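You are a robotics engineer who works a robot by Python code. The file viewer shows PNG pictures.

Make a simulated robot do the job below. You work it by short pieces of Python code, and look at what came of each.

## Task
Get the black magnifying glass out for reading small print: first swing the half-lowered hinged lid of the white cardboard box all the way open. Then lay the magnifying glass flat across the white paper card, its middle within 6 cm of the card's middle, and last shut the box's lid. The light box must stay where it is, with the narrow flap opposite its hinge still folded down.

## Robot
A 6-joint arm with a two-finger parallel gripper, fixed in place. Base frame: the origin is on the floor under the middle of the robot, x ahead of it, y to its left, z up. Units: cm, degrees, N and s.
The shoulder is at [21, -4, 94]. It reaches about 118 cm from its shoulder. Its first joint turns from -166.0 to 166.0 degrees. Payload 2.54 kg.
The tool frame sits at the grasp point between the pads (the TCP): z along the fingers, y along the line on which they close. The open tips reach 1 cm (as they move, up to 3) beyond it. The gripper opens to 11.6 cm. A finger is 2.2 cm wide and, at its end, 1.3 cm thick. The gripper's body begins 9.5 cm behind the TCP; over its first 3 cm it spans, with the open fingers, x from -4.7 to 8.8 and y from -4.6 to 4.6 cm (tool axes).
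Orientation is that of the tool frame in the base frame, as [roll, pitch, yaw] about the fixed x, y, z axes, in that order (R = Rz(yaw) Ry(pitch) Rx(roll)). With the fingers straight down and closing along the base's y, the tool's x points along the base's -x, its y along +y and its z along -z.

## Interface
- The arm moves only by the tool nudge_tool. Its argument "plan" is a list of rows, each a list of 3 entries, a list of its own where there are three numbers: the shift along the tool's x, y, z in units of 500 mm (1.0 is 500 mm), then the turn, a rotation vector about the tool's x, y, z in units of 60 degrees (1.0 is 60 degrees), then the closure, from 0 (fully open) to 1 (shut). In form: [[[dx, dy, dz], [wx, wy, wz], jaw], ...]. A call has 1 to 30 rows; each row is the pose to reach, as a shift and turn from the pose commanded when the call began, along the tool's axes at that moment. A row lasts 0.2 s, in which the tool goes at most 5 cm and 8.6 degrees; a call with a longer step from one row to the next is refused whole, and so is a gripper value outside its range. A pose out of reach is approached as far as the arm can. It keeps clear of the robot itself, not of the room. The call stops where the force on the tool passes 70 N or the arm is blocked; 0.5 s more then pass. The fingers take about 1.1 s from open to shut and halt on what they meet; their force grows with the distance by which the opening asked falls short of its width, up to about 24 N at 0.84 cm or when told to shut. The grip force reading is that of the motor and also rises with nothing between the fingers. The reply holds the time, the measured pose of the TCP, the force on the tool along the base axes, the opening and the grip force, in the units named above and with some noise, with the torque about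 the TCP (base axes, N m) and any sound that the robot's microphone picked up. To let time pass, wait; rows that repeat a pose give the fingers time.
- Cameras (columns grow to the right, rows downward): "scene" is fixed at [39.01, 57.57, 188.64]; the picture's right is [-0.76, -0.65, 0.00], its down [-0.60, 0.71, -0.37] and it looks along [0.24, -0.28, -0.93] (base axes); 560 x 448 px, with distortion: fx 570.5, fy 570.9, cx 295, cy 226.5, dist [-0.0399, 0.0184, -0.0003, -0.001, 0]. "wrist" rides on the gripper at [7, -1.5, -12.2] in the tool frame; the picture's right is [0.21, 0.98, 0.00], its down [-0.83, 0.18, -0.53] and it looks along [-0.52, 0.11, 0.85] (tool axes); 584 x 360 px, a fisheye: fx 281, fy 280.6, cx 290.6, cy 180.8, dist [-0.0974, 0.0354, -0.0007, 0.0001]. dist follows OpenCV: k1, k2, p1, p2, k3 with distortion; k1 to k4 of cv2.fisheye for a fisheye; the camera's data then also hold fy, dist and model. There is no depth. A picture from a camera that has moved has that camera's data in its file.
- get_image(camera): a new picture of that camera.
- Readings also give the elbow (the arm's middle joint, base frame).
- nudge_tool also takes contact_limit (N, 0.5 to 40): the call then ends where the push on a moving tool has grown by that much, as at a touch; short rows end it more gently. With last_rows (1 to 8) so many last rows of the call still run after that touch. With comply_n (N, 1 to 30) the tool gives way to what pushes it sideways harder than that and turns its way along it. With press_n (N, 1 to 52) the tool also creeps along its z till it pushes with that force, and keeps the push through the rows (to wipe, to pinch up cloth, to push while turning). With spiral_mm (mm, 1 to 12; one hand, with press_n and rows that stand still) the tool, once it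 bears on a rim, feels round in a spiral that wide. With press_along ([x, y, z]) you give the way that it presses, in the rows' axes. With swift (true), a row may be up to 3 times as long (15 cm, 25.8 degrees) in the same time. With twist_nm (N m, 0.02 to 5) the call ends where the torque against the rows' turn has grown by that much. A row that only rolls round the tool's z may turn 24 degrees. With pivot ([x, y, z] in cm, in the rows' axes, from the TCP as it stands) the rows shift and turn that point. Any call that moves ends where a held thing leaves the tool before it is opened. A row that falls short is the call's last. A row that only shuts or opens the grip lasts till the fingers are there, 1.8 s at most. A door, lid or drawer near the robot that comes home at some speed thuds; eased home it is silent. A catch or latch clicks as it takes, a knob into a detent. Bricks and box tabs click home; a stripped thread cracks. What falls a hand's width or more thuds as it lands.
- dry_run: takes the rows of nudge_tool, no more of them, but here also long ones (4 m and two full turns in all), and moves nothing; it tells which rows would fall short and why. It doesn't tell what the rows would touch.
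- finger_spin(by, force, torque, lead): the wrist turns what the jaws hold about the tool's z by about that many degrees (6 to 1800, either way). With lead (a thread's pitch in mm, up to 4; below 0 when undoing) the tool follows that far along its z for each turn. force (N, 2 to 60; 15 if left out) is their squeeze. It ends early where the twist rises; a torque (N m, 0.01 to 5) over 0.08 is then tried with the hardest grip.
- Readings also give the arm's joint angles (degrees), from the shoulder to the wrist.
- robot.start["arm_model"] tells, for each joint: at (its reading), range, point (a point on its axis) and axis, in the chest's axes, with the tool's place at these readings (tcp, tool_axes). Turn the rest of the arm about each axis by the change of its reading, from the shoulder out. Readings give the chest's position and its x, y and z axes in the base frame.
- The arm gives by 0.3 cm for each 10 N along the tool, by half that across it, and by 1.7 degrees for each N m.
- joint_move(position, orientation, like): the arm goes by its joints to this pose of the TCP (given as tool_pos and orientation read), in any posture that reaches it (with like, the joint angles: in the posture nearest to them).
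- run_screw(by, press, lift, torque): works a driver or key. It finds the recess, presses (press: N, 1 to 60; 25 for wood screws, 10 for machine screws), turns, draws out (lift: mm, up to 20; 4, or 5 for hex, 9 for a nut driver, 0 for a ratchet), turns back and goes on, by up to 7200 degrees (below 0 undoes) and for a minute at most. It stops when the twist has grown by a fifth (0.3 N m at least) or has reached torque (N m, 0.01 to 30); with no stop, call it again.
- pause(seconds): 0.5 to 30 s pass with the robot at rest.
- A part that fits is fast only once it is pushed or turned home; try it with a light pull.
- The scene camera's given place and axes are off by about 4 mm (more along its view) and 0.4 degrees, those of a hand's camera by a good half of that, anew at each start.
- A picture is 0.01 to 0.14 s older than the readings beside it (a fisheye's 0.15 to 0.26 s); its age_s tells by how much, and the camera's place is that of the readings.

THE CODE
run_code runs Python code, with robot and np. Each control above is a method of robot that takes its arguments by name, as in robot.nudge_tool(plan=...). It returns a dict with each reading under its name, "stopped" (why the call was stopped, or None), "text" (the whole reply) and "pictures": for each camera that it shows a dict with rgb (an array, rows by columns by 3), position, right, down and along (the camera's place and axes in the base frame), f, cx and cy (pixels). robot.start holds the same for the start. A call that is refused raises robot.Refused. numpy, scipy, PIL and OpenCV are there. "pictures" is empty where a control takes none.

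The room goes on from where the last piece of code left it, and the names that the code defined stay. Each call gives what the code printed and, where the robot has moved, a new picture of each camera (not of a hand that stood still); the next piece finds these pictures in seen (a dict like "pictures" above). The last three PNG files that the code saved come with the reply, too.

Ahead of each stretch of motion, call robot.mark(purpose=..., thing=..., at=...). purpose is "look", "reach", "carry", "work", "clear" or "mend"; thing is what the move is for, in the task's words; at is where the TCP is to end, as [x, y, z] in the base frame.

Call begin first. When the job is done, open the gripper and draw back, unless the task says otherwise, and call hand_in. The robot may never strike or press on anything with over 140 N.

Request:
begin()

```text
The code runs in /workdir/runs/start0.
time: 0.0
tool_pos: [50.38, -2.68, 122.04]
orientation: [179.9, -0.1, -180.0]
ft_force: [0.2, 0.7, -0.5]
moment: [0.0, 0.03, -0.01]
grip_width: 11.61
grasp_force: 0.0
joint angles: [-2.6, -24.3, 0.0, 72.2, 0.0, 89.9, 2.6]
elbow: [2.65, -4.78, 134.82]
chest position: [21.04, 0.12, 94.08]
chest axes: [[1.0, 0.0004, -0.0005], [-0.0004, 1.0, 0.0002], [0.0005, -0.0002, 1.0]]
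at 0 s; pictures: scene, wrist
```

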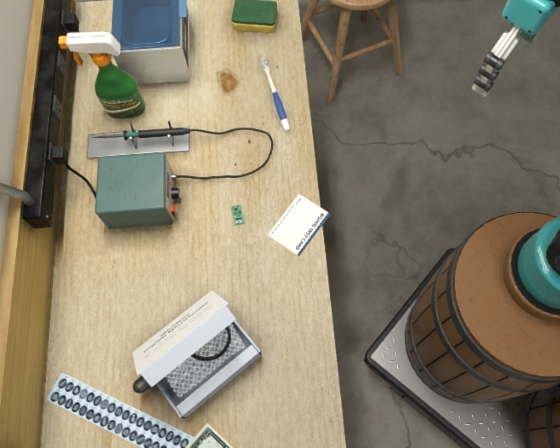

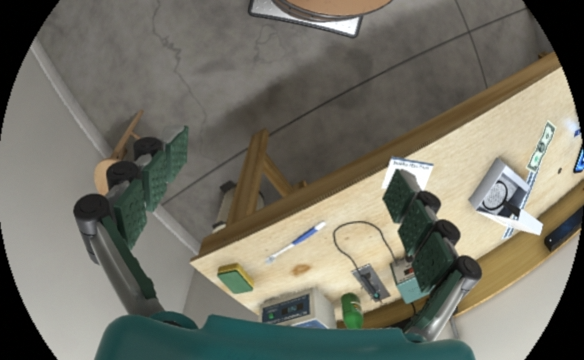

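```python
import numpy as np, cv2
from PIL import Image
s=robot.start
print({k:v for k,v in s.items() if k not in('pictures','text')})
for k,p in s['pictures'].items():
    print(k,{a:b for a,b in p.items() if a!='rgb'})
def crop(p,x0,y0,x1,y1,sc,name):
    im=Image.fromarray(p['rgb'] if isinstance(p,dict) else p).crop((x0,y0,x1,y1)).resize((int((x1-x0)*sc),int((y1-y0)*sc)),Image.BICUBIC); im.save(name)
crop(s['pictures']['scene'],110,270,290,440,6,'a.png')
crop(s['pictures']['wrist'],440,120,584,260,7,'b.png')
crop(s['pictures']['scene'],0,0,560,448,2,'c.png')
```

```text
{'stopped': None, 'time': 0.0, 'tool_pos': [50.38, -2.68, 122.04], 'orientation': [179.9, -0.1, -180.0], 'ft_force': [0.2, 0.7, -0.5], 'moment': [0.0, 0.03, -0.01], 'grip_width': 11.61, 'grasp_force': 0.0, 'joint angles': [-2.6, -24.3, 0.0, 72.2, 0.0, 89.9, 2.6], 'elbow': [2.65, -4.78, 134.82], 'chest position': [21.04, 0.12, 94.08], 'chest axes': [[1.0, 0.0004, -0.0005], [-0.0004, 1.0, 0.0002], [0.0005, -0.0002, 1.0]], 'arm_model': {'at': [-2.61, -24.28, 0.0, 72.16, 0.02, 89.94, 2.57], 'range': [[-164.0, 164.0], [-52.0, 84.0], [0.0, 0.0], [28.0, 167.0], [-164.0, 164.0], [-115.0, 115.0], [-172.0, 172.0]], 'point': [[-0.04, -3.98, -15.92], [-0.05, -3.98, 0.08], [-5.54, -4.23, 12.25], [-18.35, -4.81, 40.66], [19.18, -3.09, 52.77], [29.17, -2.63, 52.77], [29.18, -2.63, 46.27]], 'axis': [[0.0005, -0.0002, -1.0], [0.0, 0.0, 0.0], [0.0, 0.0, 0.0], [0.0, 0.0, 0.0], [0.999, 0.0456, 0.0005], [-0.0456, 0.999, 0.0001], [0.0015, 0.0002, -1.0]], 'slides': [False, False, False, False, False, False, False], 'tcp': [29.21, -2.63, 28.27], 'tool_axes': [[-1.0, -0.0007, -0.0015], [-0.0007, 1.0, 0.0002], [0.0015, 0.0002, -1.0]]}}
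scene {'position': array([ 39.01,  57.57, 188.64]), 'right': array([-0.7639, -0.6454,  0.    ]), 'down': array([-0.5992,  0.7092, -0.3714]), 'along': array([ 0.2397, -0.2837, -0.9285]), 'f': 570.5, 'cx': 295.0, 'cy': 226.5, 'fy': 570.9, 'dist': array([-0.0399,  0.0184, -0.0003, -0.001 ,  0.    ]), 'model': 'radial', 'age_s': 0.048}
wrist {'position': array([ 43.32,  -4.16, 134.25]), 'right': array([-2.156e-01,  9.765e-01,  5.000e-04]), 'down': array([0.8252, 0.1818, 0.5348]), 'along': array([ 0.5222,  0.1157, -0.8449]), 'f': 281.0, 'cx': 290.6, 'cy': 180.8, 'fy': 280.6, 'dist': array([-0.0974,  0.0354, -0.0007,  0.0001]), 'model': 'fisheye', 'age_s': 0.179}
at 0 s; pictures: a.png, b.png, c.png
```

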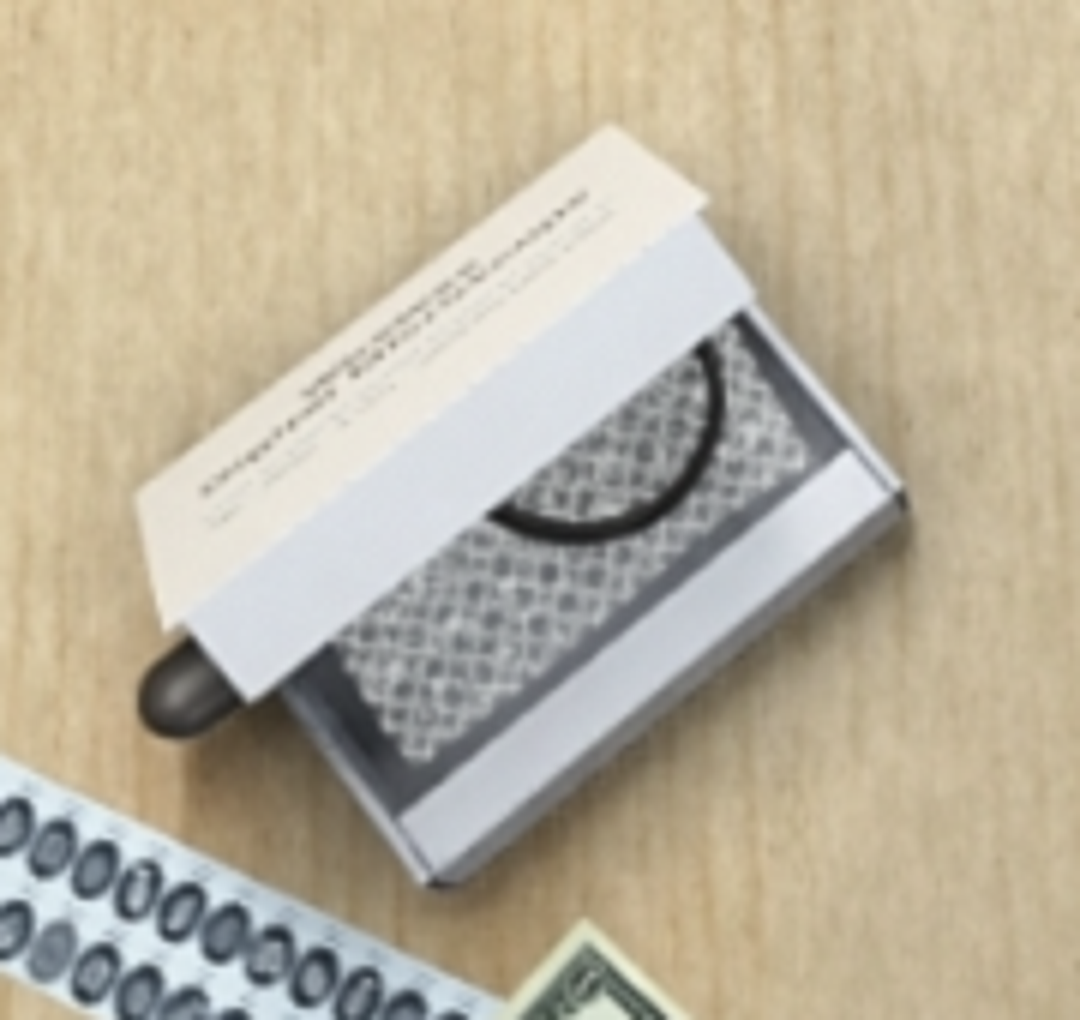

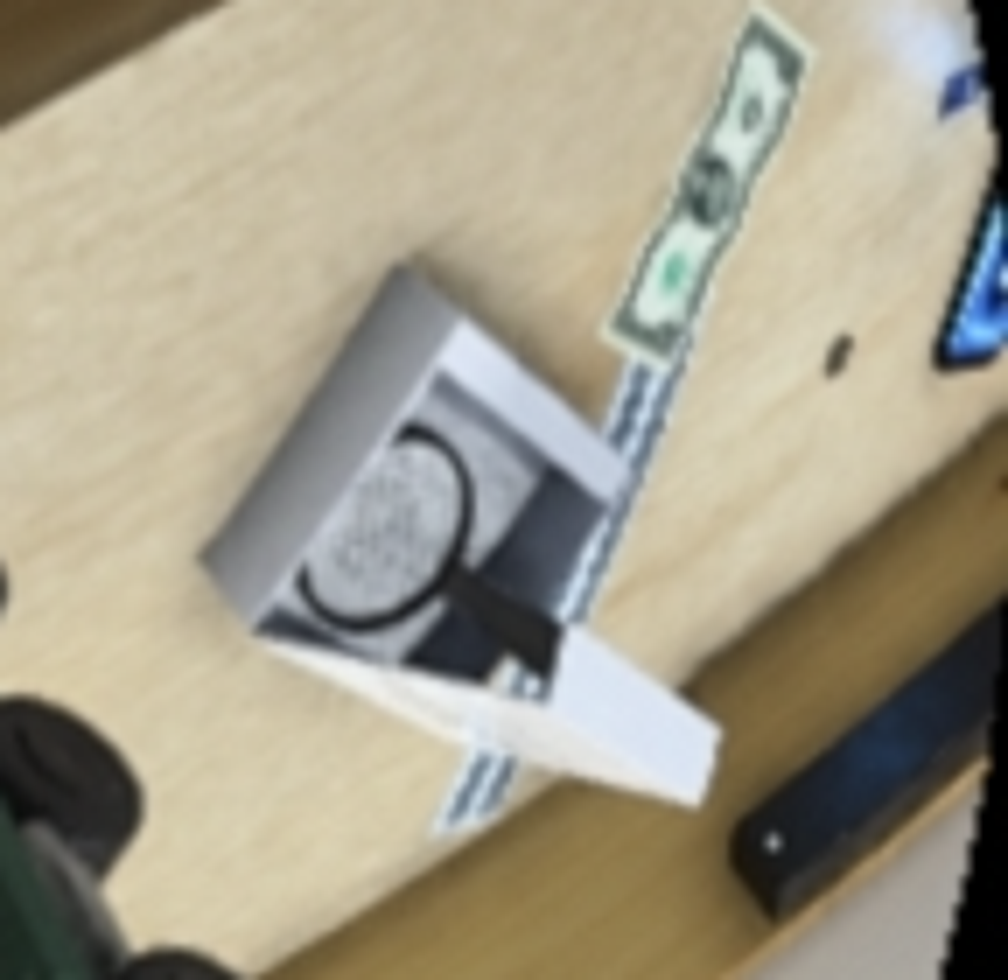

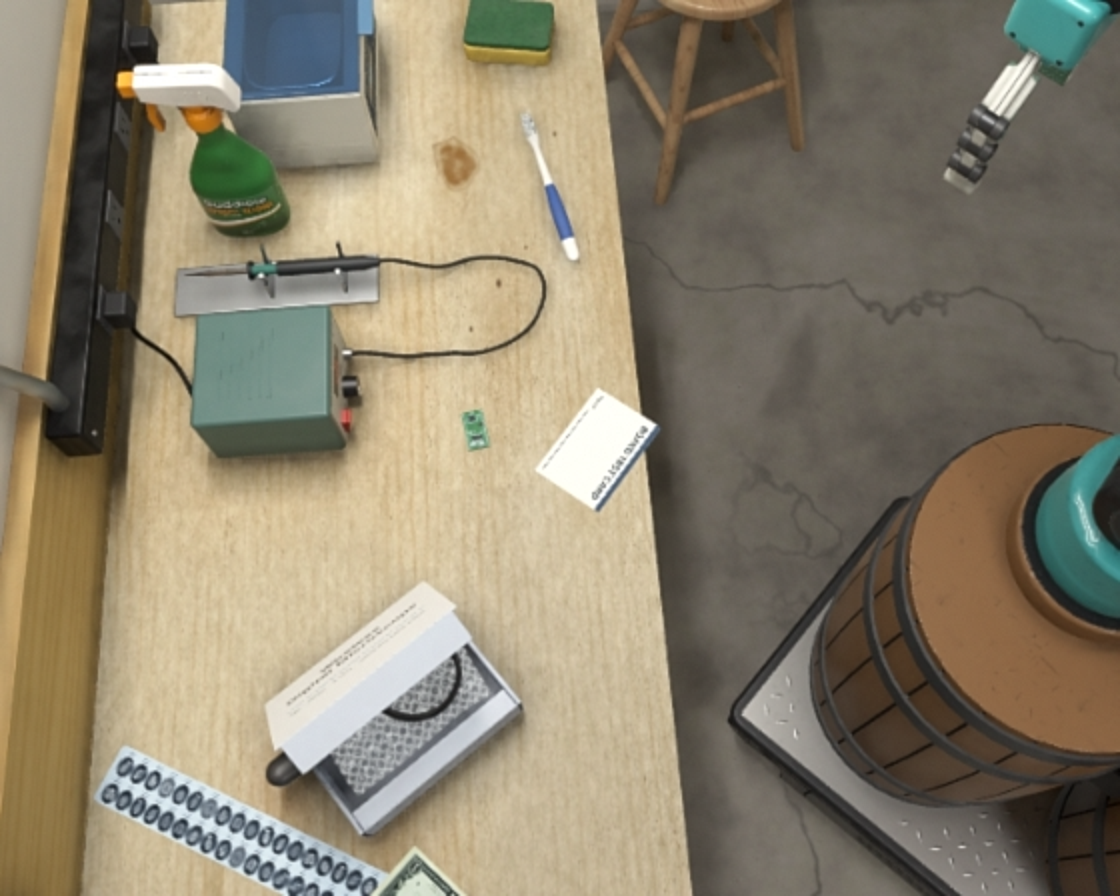

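```python
from scipy.spatial.transform import Rotation as Rot
np.set_printoptions(precision=2,suppress=True)
def Km(p): return np.array([[p['f'],0,p['cx']],[0,p['fy'],p['cy']],[0,0,1.]])
def Rc(p): return np.array([p['right'],p['down'],p['along']]).T
def ray(p,uv):
    a=np.array(uv,float).reshape(1,1,2)
    if p['model']=='fisheye': n=cv2.fisheye.undistortPoints(a,Km(p),np.array(p['dist'],float))
    else: n=cv2.undistortPoints(a,Km(p),np.array(p['dist'],float))
    d=Rc(p)@np.array([*n.ravel(),1]); return np.array(p['position'],float),d/np.linalg.norm(d)
def proj(p,X):
    X=np.array(X,float).reshape(-1,3); c=(X-p['position'])@Rc(p)
    if p['model']=='fisheye': u,_=cv2.fisheye.projectPoints(c.reshape(-1,1,3),np.zeros(3),np.zeros(3),Km(p),np.array(p['dist'],float))
    else: u,_=cv2.projectPoints(c,np.zeros(3),np.zeros(3),Km(p),np.array(p['dist'],float))
    return u.reshape(-1,2)
def onz(p,uv,z):
    o,d=ray(p,uv); return o+d*(z-o[2])/d[2]
def tri(*obs):
    A=np.zeros((3,3));b=np.zeros(3);rs=[ray(p,u) for p,u in obs]
    for o,d in rs:
        M=np.eye(3)-np.outer(d,d);A+=M;b+=M@o
    X=np.linalg.solve(A,b)
    return X,[round(float(np.linalg.norm(np.cross(X-o,d))),2) for o,d in rs]
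S0=s['pictures']['scene'];W0=s['pictures']['wrist']
fa=lambda x,y:(110+x/6-.5,270+y/6-.5)
fb=lambda x,y:(440+x/7-.5,120+y/7-.5)
for n,a,b in [('lid tip near',(708,200),(700,806)),('lid flap near',(752,300),(720,735)),('flap far',(248,703),(570,622)),('hinge near',(612,122),(252,632)),('front top near',(900,492),(465,318)),('front top far',(430,880),(632,468)),('bill corner',(586,918),(602,332)),('bot front near',(912,520),(405,258))]:
    print(n,*tri((S0,fa(*a)),(W0,fb(*b))))
# average some pictures
def avg(cam,n=8):
    ps=[robot.get_image(camera=cam)['pictures'][cam] for i in range(n)]
    p=dict(ps[-1]); p['rgb']=np.mean([q['rgb'].astype(float) for q in ps],0).round().astype(np.uint8); return p
S0=avg('scene');W0=avg('wrist')
crop(S0,110,270,290,440,6,'a.png')
crop(W0,440,120,584,260,7,'b.png')
crop(W0,180,120,480,340,4,'c.png')
```

```text
lid tip near [ 59.1  48.6 111. ] [0.25, 0.25]
lid flap near [ 57.26  49.51 109.69] [0.48, 0.48]
flap far [63.61 64.94 93.27] [0.17, 0.17]
hinge near [67.5  46.57 92.37] [0.19, 0.19]
front top near [54.18 49.14 92.08] [0.27, 0.27]
front top far [57.01 65.14 91.89] [0.29, 0.29]
bill corner [53.52 63.35 88.26] [0.16, 0.16]
bot front near [54.03 49.17 88.09] [0.31, 0.31]
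at 0 s; pictures: a.png, b.png, c.png
```

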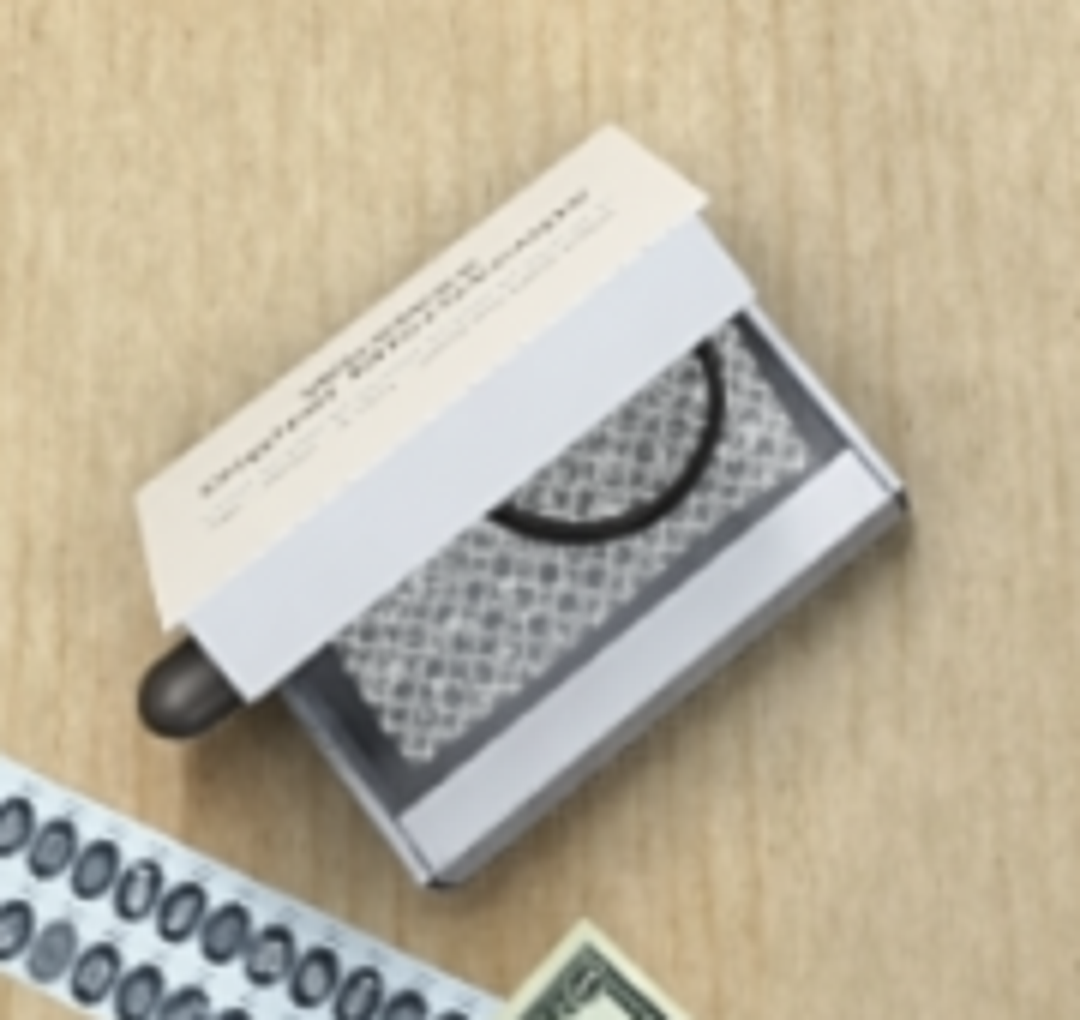

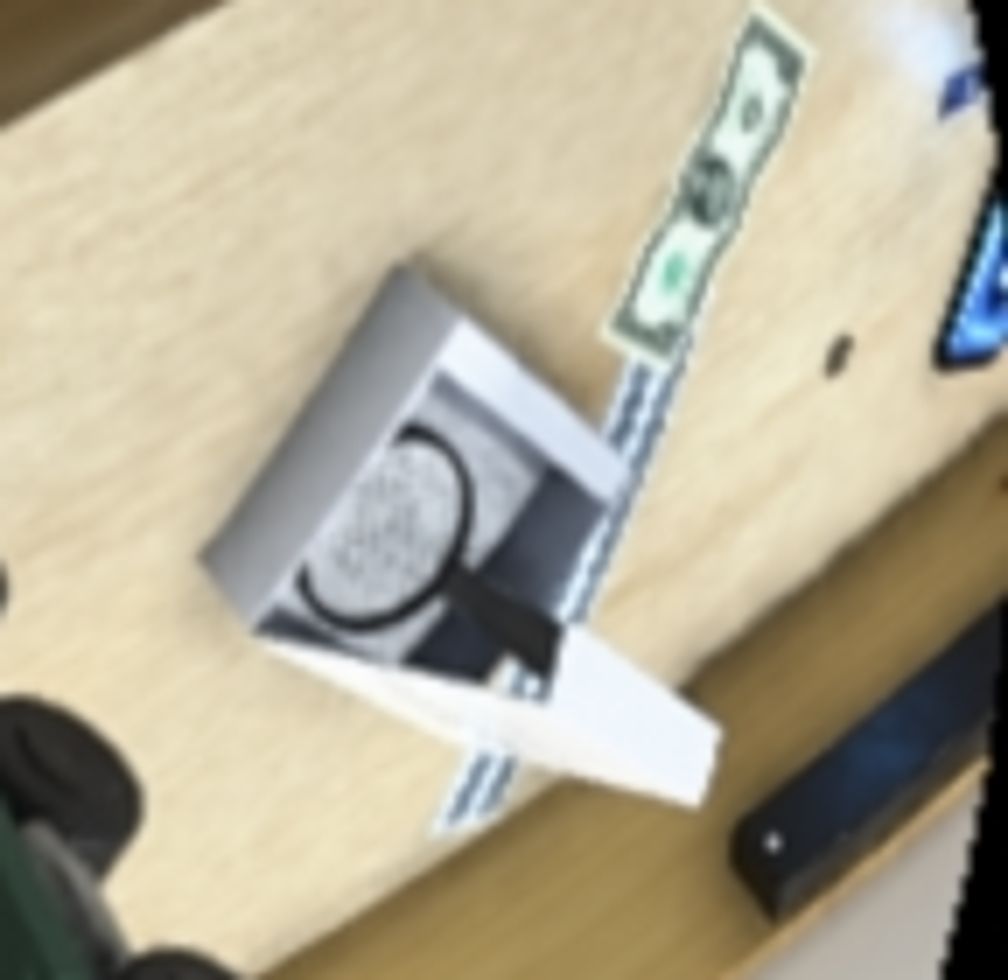

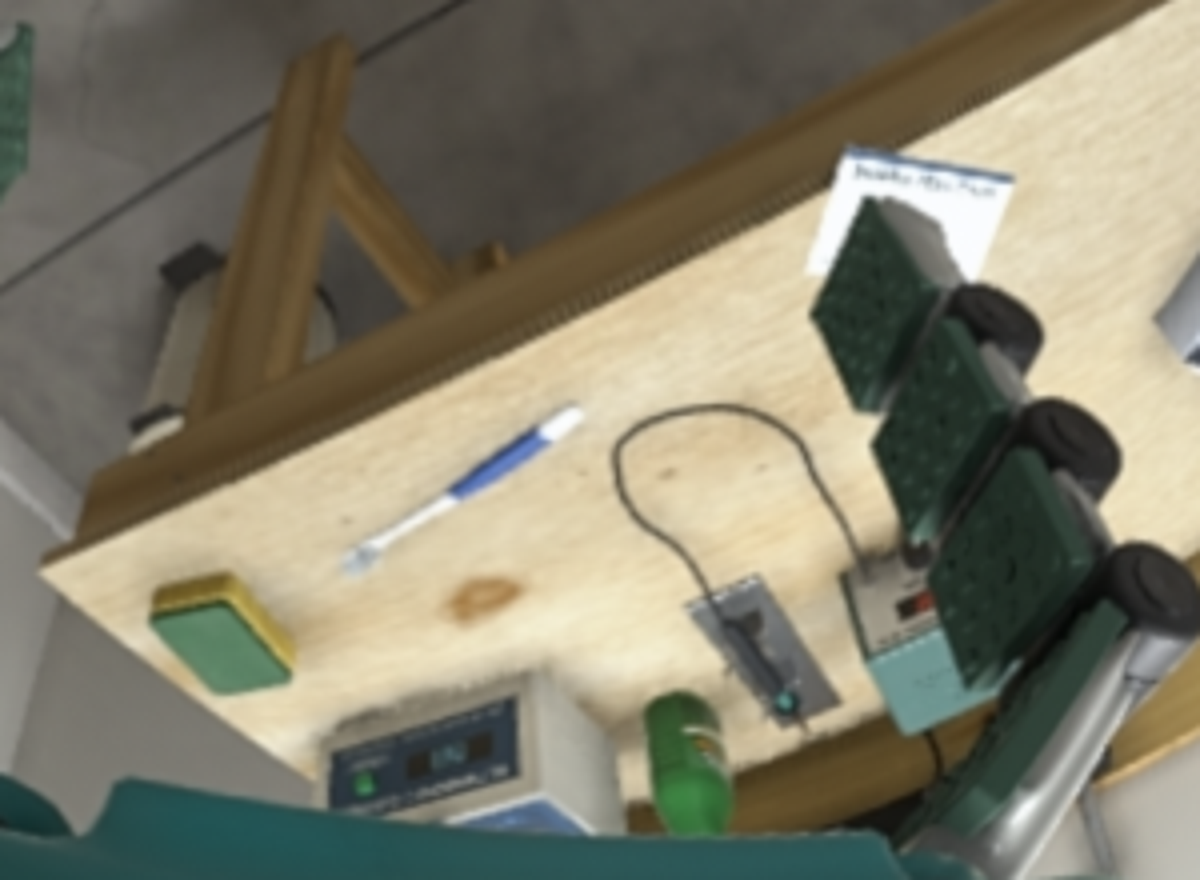

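```python
for n,a,b in [('lid tip near',(709,202),(549,706)),('lid tip far',(165,634),(700,806)),('lid flap near',(754,300),(570,622)),('flap far',(248,703),(720,735)),('hinge near',(612,122),(252,632))]:
    print(n,*tri((S0,fa(*a)),(W0,fb(*b))))
fc=lambda x,y:(180+x/4-.5,120+y/4-.5)
f2=lambda x,y:(x/2-.5,y/2-.5)
for n,a,b in [('card1',(660,426),(848,146)),('card2',(598,512),(1015,176)),('card3',(598,388),(806,272)),('brush',(575,260),(582,412)),('knot',(455,162),(485,598))]:
    print(n,*tri((S0,f2(*a)),(W0,fc(*b))))
print(onz(S0,fa(135,495),92.3))
for a in [(660,426),(598,512),(598,388),(535,469),(475,430),(600,20),(692,890),(637,400),(650,500),(85,890),(110,500),(345,447),(215,457),(330,415)]: print(a,onz(S0,f2(*a),88))
crop(S0,220,170,350,280,8,'a.png')
```

```text
lid tip near [ 60.76  47.87 104.46] [0.29, 0.29]
lid tip far [ 63.73  64.23 104.1 ] [0.37, 0.37]
lid flap near [ 58.65  48.81 102.81] [0.36, 0.36]
flap far [ 61.31  64.16 103.03] [0.37, 0.37]
hinge near [67.5  46.57 92.37] [0.19, 0.19]
card1 [61.95 20.26 87.9 ] [0.13, 0.13]
card2 [61.02 30.74 87.83] [0.24, 0.24]
card3 [69.26 20.94 87.85] [0.28, 0.28]
brush [80.01 11.71 88.62] [0.29, 0.29]
knot [97.65 10.56 87.89] [0.05, 0.05]
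[70.14 63.11 92.3 ]
(660, 426) [61.8  20.34 88.  ]
(598, 512) [60.74 30.84 88.  ]
(598, 388) [68.93 21.1  88.  ]
(535, 469) [68.05 31.4  88.  ]
(475, 430) [75.08 32.1  88.  ]
(600, 20) [ 98.18 -14.06  88.  ]
(692, 890) [33.49 51.11 88.  ]
(637, 400) [65.22 19.64 88.  ]
(650, 500) [57.79 26.8  88.  ]
(85, 890) [71.92 83.8  88.  ]
(110, 500) [96.52 59.56 88.  ]
(345, 447) [83.37 41.41 88.  ]
(215, 457) [92.13 50.16 88.  ]
(330, 415) [86.83 39.97 88.  ]
at 0 s; pictures: a.png
```

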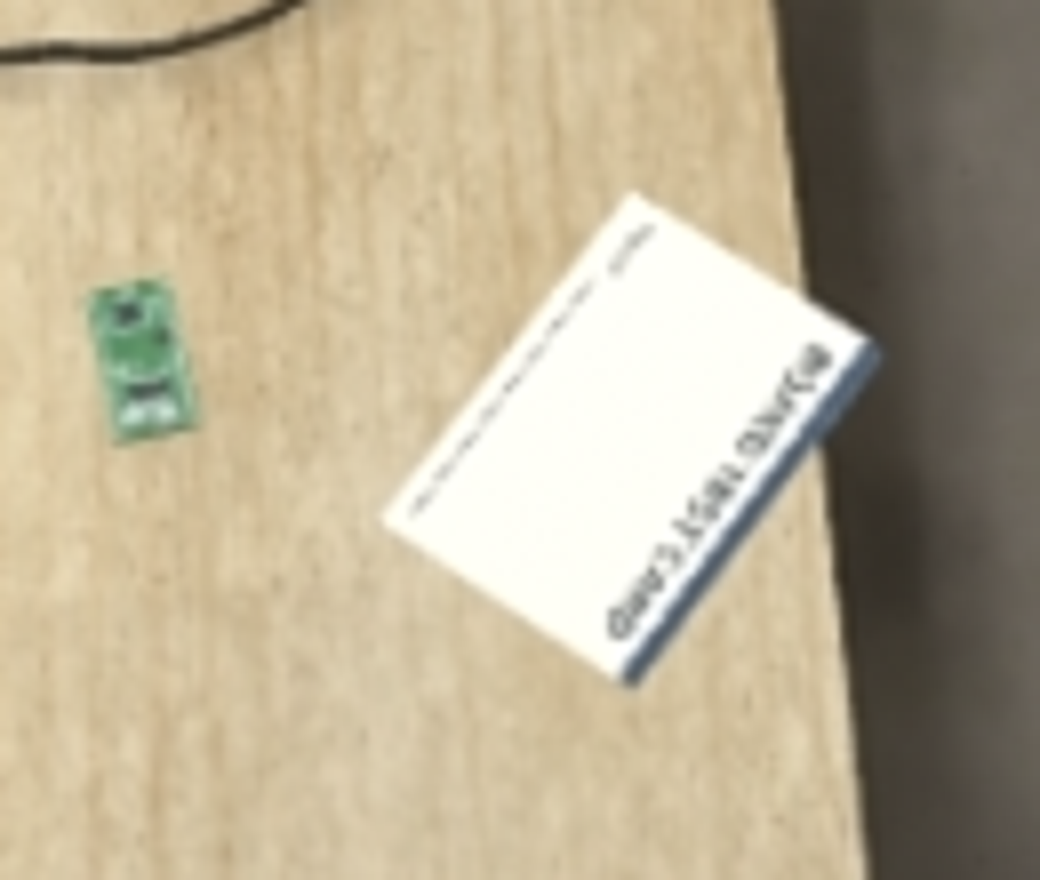

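```python
from scipy.spatial.transform import Slerp
from scipy.interpolate import PchipInterpolator, CubicSpline
def Rof(r): return Rot.from_euler('xyz',r['orientation'],degrees=True)
cmd={'p':np.array(s['tool_pos']),'R':Rof(s),'j':0.0}
def send(poses,**kw):
    global last
    rows=[]
    for p,R,j in poses:
        rows.append([(cmd['R'].inv().apply(np.array(p)-cmd['p'])/50).tolist(),((cmd['R'].inv()*R).as_rotvec(degrees=True)/60).tolist(),float(np.clip(j,0,1))])
    if kw.pop('dry',False): return robot.dry_run(plan=rows)['text']
    r=robot.nudge_tool(plan=rows,**kw); last=r
    if r['stopped']: cmd.update(p=np.array(r['tool_pos']),R=Rof(r),j=poses[-1][2])
    else: cmd.update(p=np.array(poses[-1][0],float),R=poses[-1][1],j=poses[-1][2])
    print({k:r[k] for k in('stopped','time','tool_pos','orientation','ft_force','moment','grip_width','grasp_force')},'cmd',cmd['p'],cmd['R'].as_euler('xyz',degrees=True))
    if 'sound' in r['text'] or 'heard' in r['text']: print(r['text'])
    return r
def path(wps,step=4.0,rstep=7.5,nmin=2):
    # smooth path through waypoints (p,R,jaw), eased at both ends
    W=[(cmd['p'],cmd['R'],cmd['j'])]+list(wps)
    d=[0]
    for a,b in zip(W,W[1:]): d.append(d[-1]+max(np.linalg.norm(np.array(b[0])-a[0])/step,np.degrees((a[1].inv()*b[1]).magnitude())/rstep,1e-3))
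    d=np.array(d); P=PchipInterpolator(d,np.array([w[0] for w in W],float)); Sl=Slerp(d,Rot.concatenate([w[1] for w in W]))
    n=max(nmin,int(np.ceil(d[-1]))+2)
    w=np.ones(n)
    if n>=5: w[0]=w[-1]=.35; w[1]=w[-2]=.75
    t=np.minimum(np.cumsum(w)/w.sum()*d[-1],d[-1])
    return [(P(x),Sl(x),float(np.interp(x,d,[w_[2] for w_ in W]))) for x in t]
H=np.array([67.5,46.6,92.3]); U=np.array([0.168,0.986,0]);U/=np.linalg.norm(U); V=np.array([-U[1],U[0],0]); Z=np.array([0,0,1.])
def B(u,v,z): return H+u*U+v*V+z*Z
def toB(p): return np.array([U,V,Z])@(np.array(p)-H)
RB=Rot.from_matrix(np.array([-U,V,-Z]).T)
pl=path([(B(-1,14.5,16.5),RB,1.0)])
print(len(pl),send(pl,dry=True))
robot.mark(purpose='reach',thing='hinged lid of the white cardboard box',at=B(8,12,12).tolist())
r=send(pl)
```

```text
16 every row is in reach
{'stopped': None, 'time': 4.5, 'tool_pos': [52.99, 47.96, 108.72], 'orientation': [-179.7, 0.1, -99.5], 'ft_force': [-0.5, 0.4, 0.7], 'moment': [-0.06, 0.01, 0.0], 'grip_width': 0.0, 'grasp_force': 19.9} cmd [ 53.04  48.05 108.8 ] [180.     0.   -99.67]
at 4 s; pictures: scene, wrist
```

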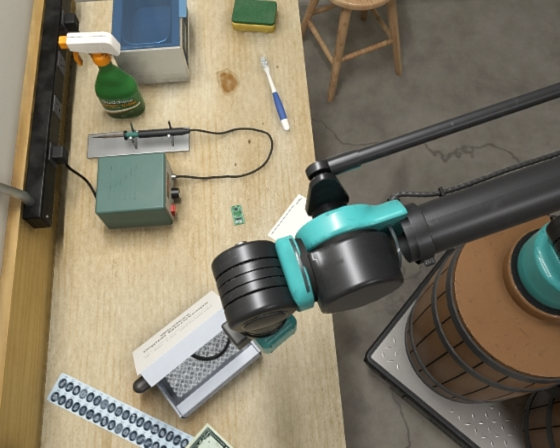

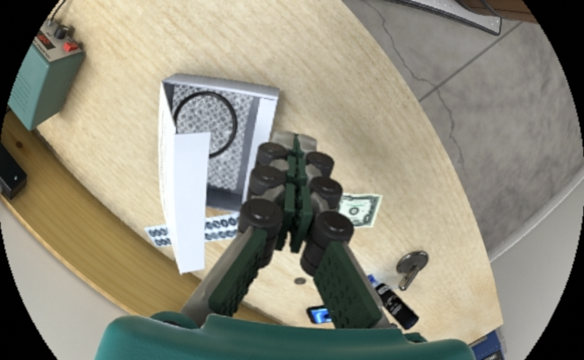

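```python
W1=avg('wrist');S1=avg('scene')
crop(W1,140,60,350,290,5,'a.png')
crop(S1,180,220,330,380,6,'b.png')
print(W1['position'])
Rt=cmd['R']
for q in [(0,0,0),(0,0,1),(1.1,0,1),(1.1,0,2),(1.1,0,3),(1.1,-1.3,3),(1.1,1.3,3),(1.1,-1.3,1),(1.1,1.3,1)]:
    print(q,(proj(W1,cmd['p']+Rt.apply(q))[0]+.5-[140,60])*5)
```

```text
[ 53.31  40.95 121.06]
(0, 0, 0) [752.89 551.68]
(0, 0, 1) [753.51 504.96]
(1.1, 0, 1) [776.56 414.11]
(1.1, 0, 2) [775.78 376.84]
(1.1, 0, 3) [775.08 343.82]
(1.1, -1.3, 3) [665.75 321.72]
(1.1, 1.3, 3) [882.72 366.99]
(1.1, -1.3, 1) [653.44 389.5 ]
(1.1, 1.3, 1) [897.33 439.57]
at 4 s; pictures: a.png, b.png
```

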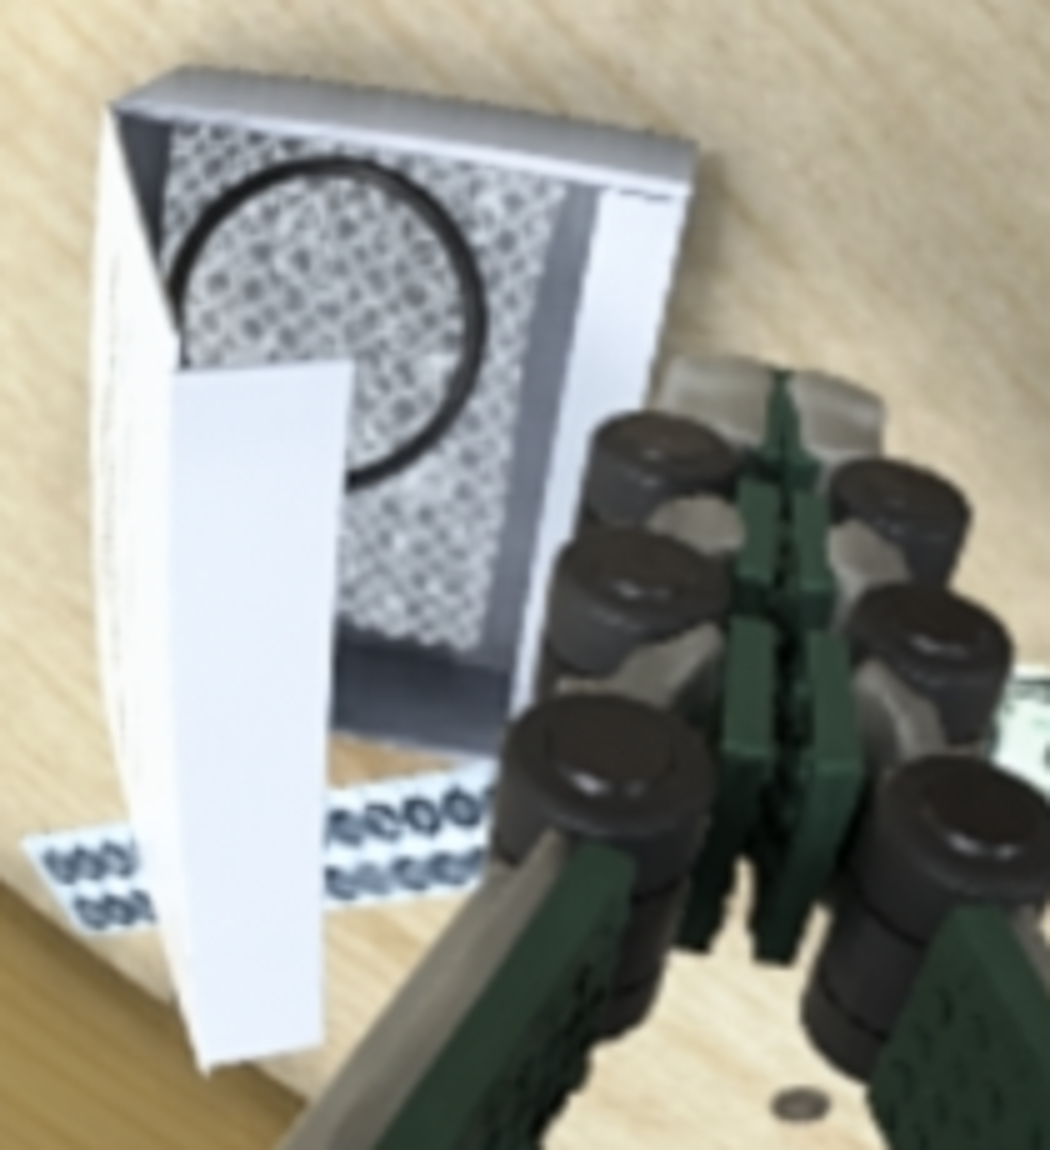

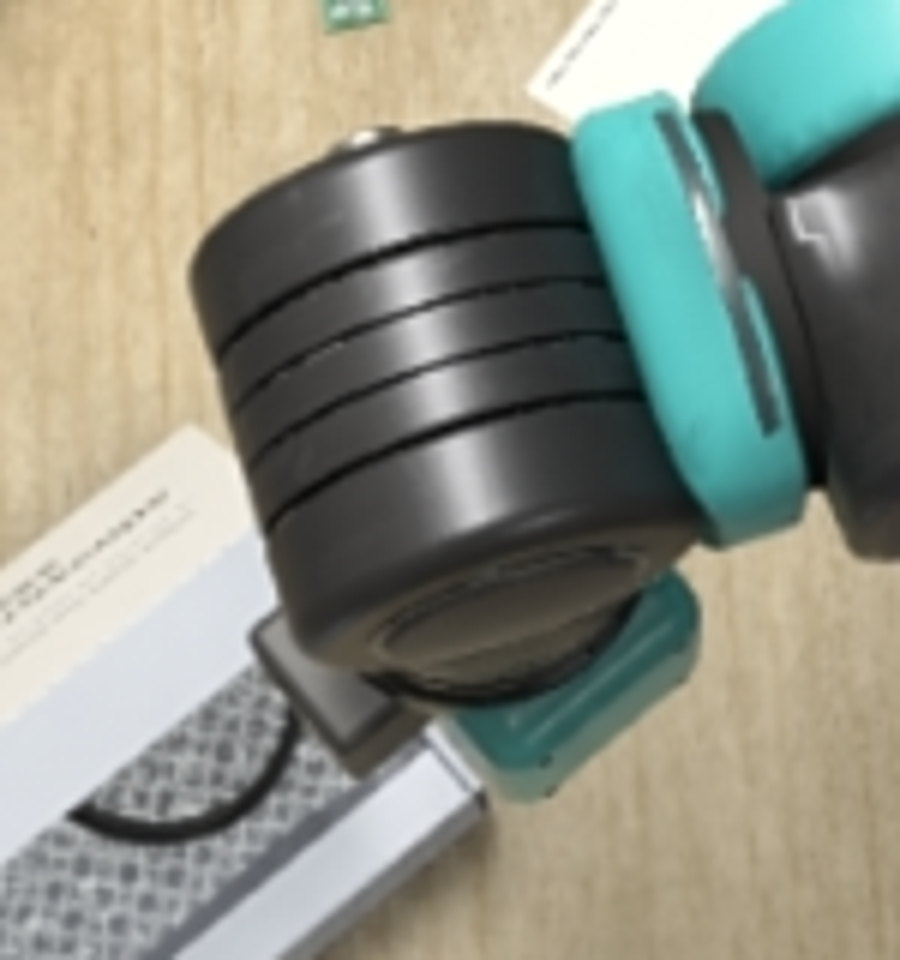

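```python
f1=lambda x,y:(140+x/5-.5,60+y/5-.5)
for n,a,b,c in [('lid tip near',(709,202),(549,706),(180,336)),('lid tip far',(165,634),(700,806),(207,1078)),('lid flap near',(754,300),(570,622),(353,361)),('flap far',(248,703),(720,735),(322,1040)),('hinge near',(612,122),(252,632),(108,103)),('front top near',(903,490),(465,318),(692,186)),('bot front near',(912,520),(405,258),(698,143))]:
    X,e=tri((S0,fa(*a)),(W0,fb(*b)),(W1,f1(*c)));X2,e2=tri((W0,fb(*b)),(W1,f1(*c)));print(n,X,toB(X),e,toB(X2),e2)
X,e=tri((W0,fb(198,558)),(W1,f1(182,63)));print(toB(X),e)
# knuckles in the tool frame, on plane x=1.1
def ontool(p,uv,x=1.1):
    o,d=ray(p,uv); R=Rof(last); o=R.inv().apply(o-np.array(last['tool_pos'])); d=R.inv().apply(d); return o+d*(x-o[0])/d[0]
for q in [(665,450),(595,440),(640,585),(555,570),(605,760),(497,750),(680,358),(782,368),(882,405)]: print(q,ontool(W1,f1(*q)),ontool(W1,f1(*q),0.9))
for q in [(330,165),(476,320),(352,478),(178,290)]: print(toB(onz(W1,f1(*q),90)))
for q in [(140,715),(165,700),(225,670)]: print(toB(onz(S0,fa(*q),95)))
```

```text
lid tip near [ 60.8   47.72 104.45] [-0.02  6.79 12.15] [0.37, 0.24, 0.22] [-0.32  6.71 12.44] [0.07, 0.07]
lid tip far [ 63.79  64.21 104.12] [16.73  6.61 11.82] [0.44, 0.3, 0.14] [16.8   6.38 11.83] [0.08, 0.08]
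lid flap near [ 58.72  48.72 102.8 ] [ 0.62  9.01 10.5 ] [0.44, 0.29, 0.19] [ 0.41  8.84 10.74] [0.06, 0.06]
flap far [ 61.39  64.11 102.9 ] [16.24  8.96 10.6 ] [0.43, 0.34, 0.22] [15.05  8.91 11.33] [0.1, 0.1]
hinge near [67.56 46.51 92.44] [-0.08 -0.07  0.14] [0.28, 0.1, 0.18] [-0.14 -0.19  0.22] [0.03, 0.03]
front top near [54.24 48.95 92.12] [ 0.09 13.47 -0.18] [0.38, 0.21, 0.24] [-0.16 13.29  0.17] [0.02, 0.02]
bot front near [54.17 49.02 88.05] [ 0.15 13.54 -4.25] [0.48, 0.21, 0.39] [-0.18 13.32 -3.76] [0.1, 0.1]
[-0.23 -0.13 -4.08] [0.01, 0.01]
(665, 450) [ 1.1  -1.13 -0.61] [ 0.9  -1.12 -0.2 ]
(595, 440) [ 1.1  -1.79 -0.68] [ 0.9  -1.8  -0.27]
(640, 585) [ 1.1  -1.19 -3.04] [ 0.9  -1.18 -2.72]
(555, 570) [ 1.1  -1.86 -3.05] [ 0.9  -1.88 -2.73]
(605, 760) [ 1.1  -1.27 -5.25] [ 0.9  -1.26 -5.  ]
(497, 750) [ 1.1  -1.97 -5.35] [ 0.9  -1.99 -5.11]
(680, 358) [ 1.1  -1.1   1.69] [ 0.9  -1.09  2.18]
(782, 368) [1.1  0.03 1.98] [0.9  0.08 2.48]
(882, 405) [1.1  1.13 1.52] [0.9  1.23 2.  ]
[ 1.48  4.74 -2.3 ]
[ 4.81  8.87 -2.3 ]
[ 9.73  6.19 -2.3 ]
[ 5.29  1.   -2.3 ]
[19.61  5.91  2.7 ]
[18.87  6.02  2.7 ]
[17.19  6.41  2.7 ]
at 4 s; pictures: none, as the robot has not moved
```

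```python
def arc(phi,u=7.0,off=1.7,dz=-0.5):
    a=np.radians(phi); return B(u,-0.1+13.85*np.cos(a)+off,0.1+13.85*np.sin(a)+dz)
robot.mark(purpose='reach',thing='hinged lid of the white cardboard box',at=B(7,11.6,9.9).tolist())
r=send(path([(B(5.5,13.2,11.2),RB,1),(B(7,11.6,9.9),RB,1)],step=3.0))
robot.mark(purpose='work',thing='hinged lid of the white cardboard box',at=arc(92).tolist())
r=send([(arc(p),RB,1) for p in [49,51.5,55,59,63.5,68,72.5,77,81.5,86,89.5,92]])
W2=avg('wrist',4);S2=avg('scene',4)
def boxlines(th):
    t=np.radians(th); L=[]
    c=[(0,-.1),(16.6,-.1),(16.6,13.4),(0,13.4)]
    for z in(0.05,):
        for a,b in zip(c,c[1:]+c[:1]): L.append((B(*a,z),B(*b,z)))
    for a in c: L.append((B(*a,0),B(*a,-4.2)))
    tv,tz=-.1+13.7*np.cos(t),.1+13.7*np.sin(t); fv,fz=tv+2.75*np.sin(t)-.1*np.cos(t),tz-2.75*np.cos(t)-.1*np.sin(t)
    L+=[(B(0,-.1,.1),B(0,tv,tz)),(B(16.6,-.1,.1),B(16.6,tv,tz)),(B(0,tv,tz),B(16.6,tv,tz)),(B(.5,fv,fz),B(16.1,fv,fz)),(B(.5,tv,tz),B(.5,fv,fz)),(B(16.1,tv,tz),B(16.1,fv,fz))]
    return L
def overlay(p,L,name,sc=4,pad=25):
    pts=[proj(p,np.linspace(a,b,12)) for a,b in L]; A=np.vstack(pts); h,w=p['rgb'].shape[:2]
    x0,y0=np.maximum(A.min(0)-pad,0).astype(int); x1,y1=np.minimum(A.max(0)+pad,[w,h]).astype(int)
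    im=np.array(Image.fromarray(p['rgb']).crop((x0,y0,x1,y1)).resize(((x1-x0)*sc,(y1-y0)*sc),Image.BICUBIC))
    for q in pts: cv2.polylines(im,[((q+.5-[x0,y0])*sc).round().astype(np.int32)],False,(255,0,0),1)
    Image.fromarray(im).save(name); print(name,'origin',x0,y0,'scale',sc)
    return lambda x,y:(x0+x/sc-.5,y0+y/sc-.5)
g2=overlay(W2,boxlines(103.5),'a.png');h2=overlay(S2,boxlines(103.5),'b.png',5)
```

```text
{'stopped': None, 'time': 6.1, 'tool_pos': [57.28, 55.49, 102.15], 'orientation': [-179.8, -0.2, -99.5], 'ft_force': [-0.1, 0.3, 0.3], 'moment': [-0.02, -0.02, -0.02], 'grip_width': 0.0, 'grasp_force': 19.6} cmd [ 57.24  55.45 102.2 ] [180.     0.   -99.67]
{'stopped': None, 'time': 8.8, 'tool_pos': [67.49, 53.62, 105.87], 'orientation': [-179.8, -0.1, -99.5], 'ft_force': [0.2, 0.2, -0.1], 'moment': [-0.01, 0.0, 0.02], 'grip_width': 0.0, 'grasp_force': 20.2} cmd [ 67.57  53.69 105.74] [180.     0.   -99.67]
a.png origin 174 0 scale 4
b.png origin 70 224 scale 5
at 9 s; pictures: scene, wrist, a.png, b.png
```

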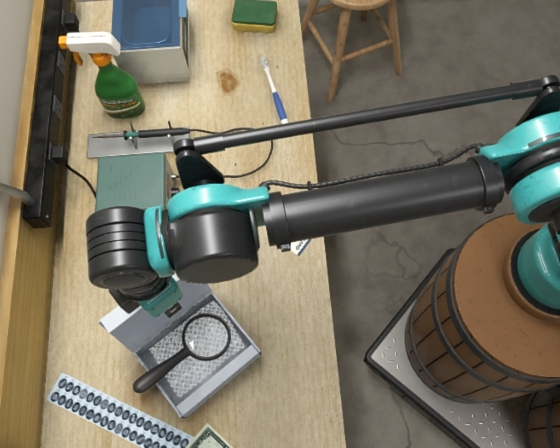

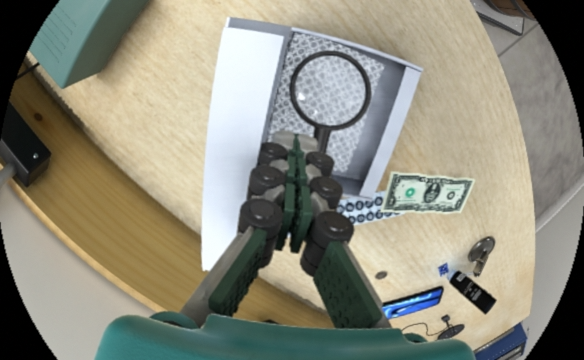

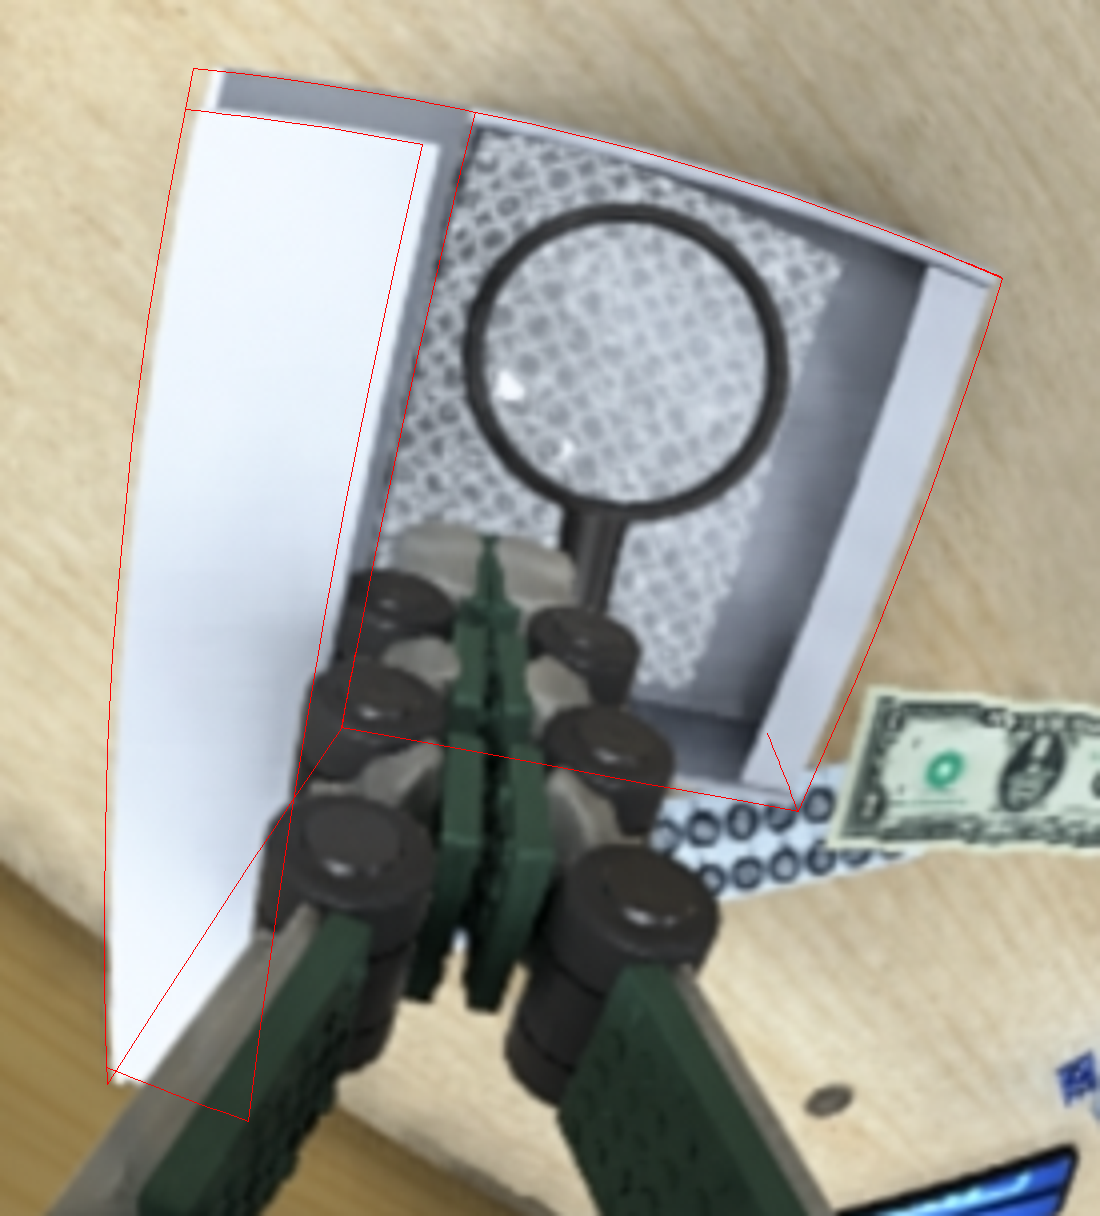

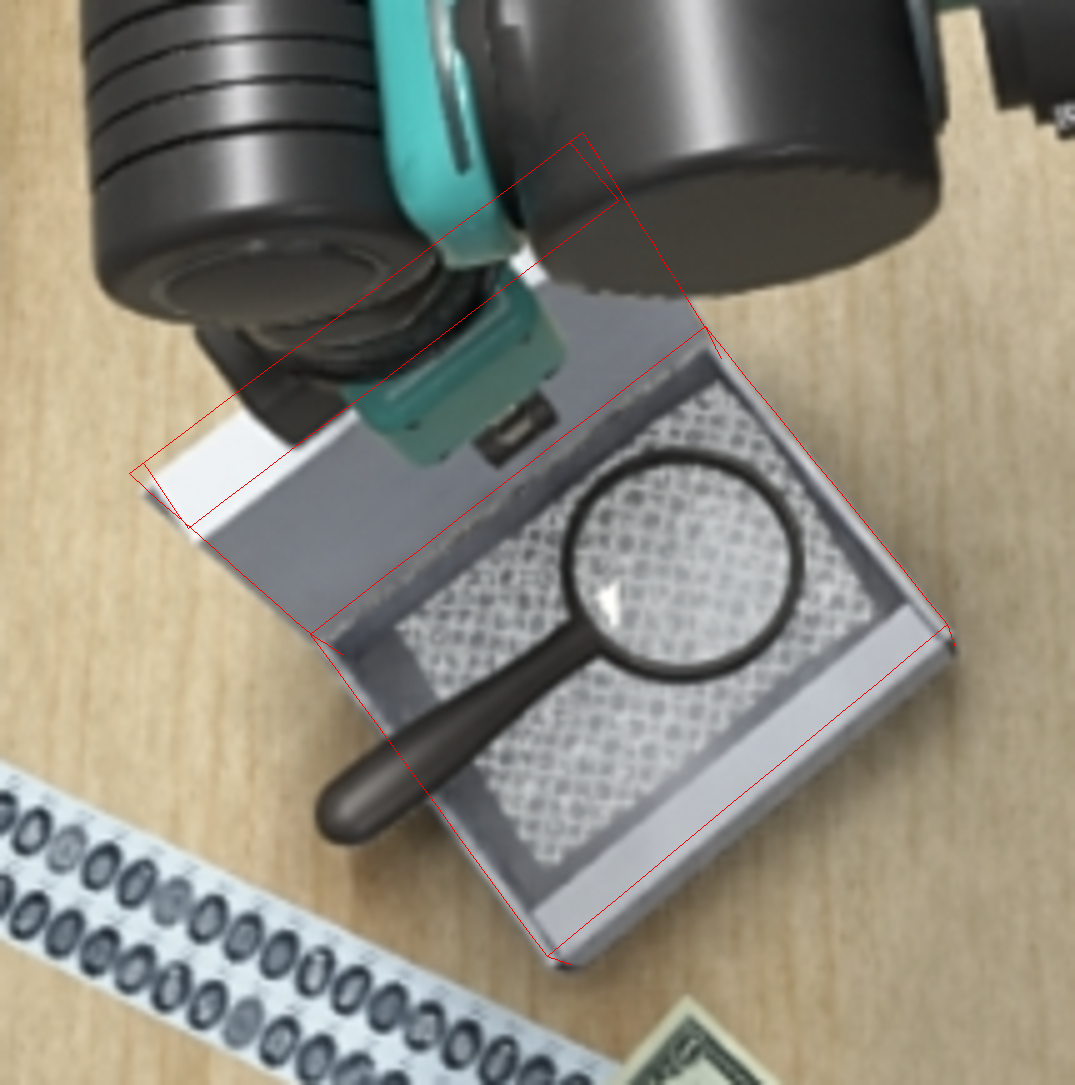

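```python
def boxshift(p,ref=None):
    ref=ref or S0; out=[]
    for (x,y) in [(183,411),(255,351)]:
        g=lambda q:cv2.cvtColor(q['rgb'],cv2.COLOR_RGB2GRAY).astype(np.float32)
        T=cv2.resize(g(ref)[y-9:y+9,x-9:x+9],None,fx=8,fy=8,interpolation=cv2.INTER_CUBIC)
        I=cv2.resize(g(p)[y-21:y+21,x-21:x+21],None,fx=8,fy=8,interpolation=cv2.INTER_CUBIC)
        _,m,_,l=cv2.minMaxLoc(cv2.matchTemplate(I,T,cv2.TM_CCOEFF_NORMED)); out.append((l[0]/8-12,l[1]/8-12,round(m,2)))
    return out
print(boxshift(S2))
phi=92
robot.mark(purpose='work',thing='hinged lid of the white cardboard box',at=arc(117).tolist())
while phi<117:
    r=send([(arc(phi+2.5),RB,1),(arc(phi+5),RB,1)]); phi+=5
    sh=boxshift(avg('scene',2)); print(phi,sh)
    if r['stopped'] or max(np.hypot(a,b) for a,b,_ in sh)>0.7: break
W3=avg('wrist',4);S3=avg('scene',4)
g3=overlay(W3,boxlines(phi+10.5),'a.png');h3=overlay(S3,boxlines(phi+10.5),'b.png',5)
```

```text
[(0.0, -0.125, 0.99), (0.0, 0.125, 0.99)]
{'stopped': None, 'time': 9.7, 'tool_pos': [68.74, 53.45, 105.82], 'orientation': [-179.8, -0.1, -99.5], 'ft_force': [0.3, -0.2, 0.0], 'moment': [0.0, 0.01, 0.01], 'grip_width': 0.0, 'grasp_force': 20.0} cmd [ 68.76  53.49 105.65] [180.     0.   -99.67]
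97 [(0.0, -0.125, 0.99), (0.0, 0.125, 0.99)]
{'stopped': None, 'time': 10.6, 'tool_pos': [69.95, 53.29, 105.55], 'orientation': [-179.8, -0.1, -99.5], 'ft_force': [0.4, 0.4, 0.0], 'moment': [-0.02, 0.02, -0.02], 'grip_width': 0.0, 'grasp_force': 20.9} cmd [ 69.94  53.29 105.45] [180.     0.   -99.67]
102 [(-0.125, -0.125, 0.99), (0.0, 0.125, 0.99)]
{'stopped': None, 'time': 11.4, 'tool_pos': [71.01, 53.09, 105.27], 'orientation': [-179.8, -0.1, -99.5], 'ft_force': [-1.0, -0.1, -1.0], 'moment': [0.01, 0.02, -0.03], 'grip_width': 0.0, 'grasp_force': 20.0} cmd [ 71.09  53.09 105.14] [180.     0.   -99.67]
107 [(-0.125, -0.125, 0.99), (0.0, 0.125, 0.99)]
{'stopped': None, 'time': 12.2, 'tool_pos': [72.28, 52.86, 104.79], 'orientation': [-179.8, -0.2, -99.5], 'ft_force': [-0.2, 0.2, 0.2], 'moment': [0.03, 0.0, 0.0], 'grip_width': 0.0, 'grasp_force': 20.3} cmd [ 72.21  52.9  104.74] [180.     0.   -99.67]
112 [(-0.125, -0.125, 0.99), (0.0, 0.125, 0.99)]
{'stopped': None, 'time': 13.0, 'tool_pos': [73.0, 52.83, 104.29], 'orientation': [-179.8, -0.1, -99.5], 'ft_force': [-0.1, 0.8, -0.2], 'moment': [-0.03, -0.04, 0.01], 'grip_width': 0.0, 'grasp_force': 20.4} cmd [ 73.3   52.71 104.24] [180.     0.   -99.67]
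117 [(-0.125, -0.125, 0.98), (0.0, 0.125, 0.99)]
a.png origin 186 0 scale 4
b.png origin 57 206 scale 5
at 13 s; pictures: scene, wrist, a.png, b.png
```

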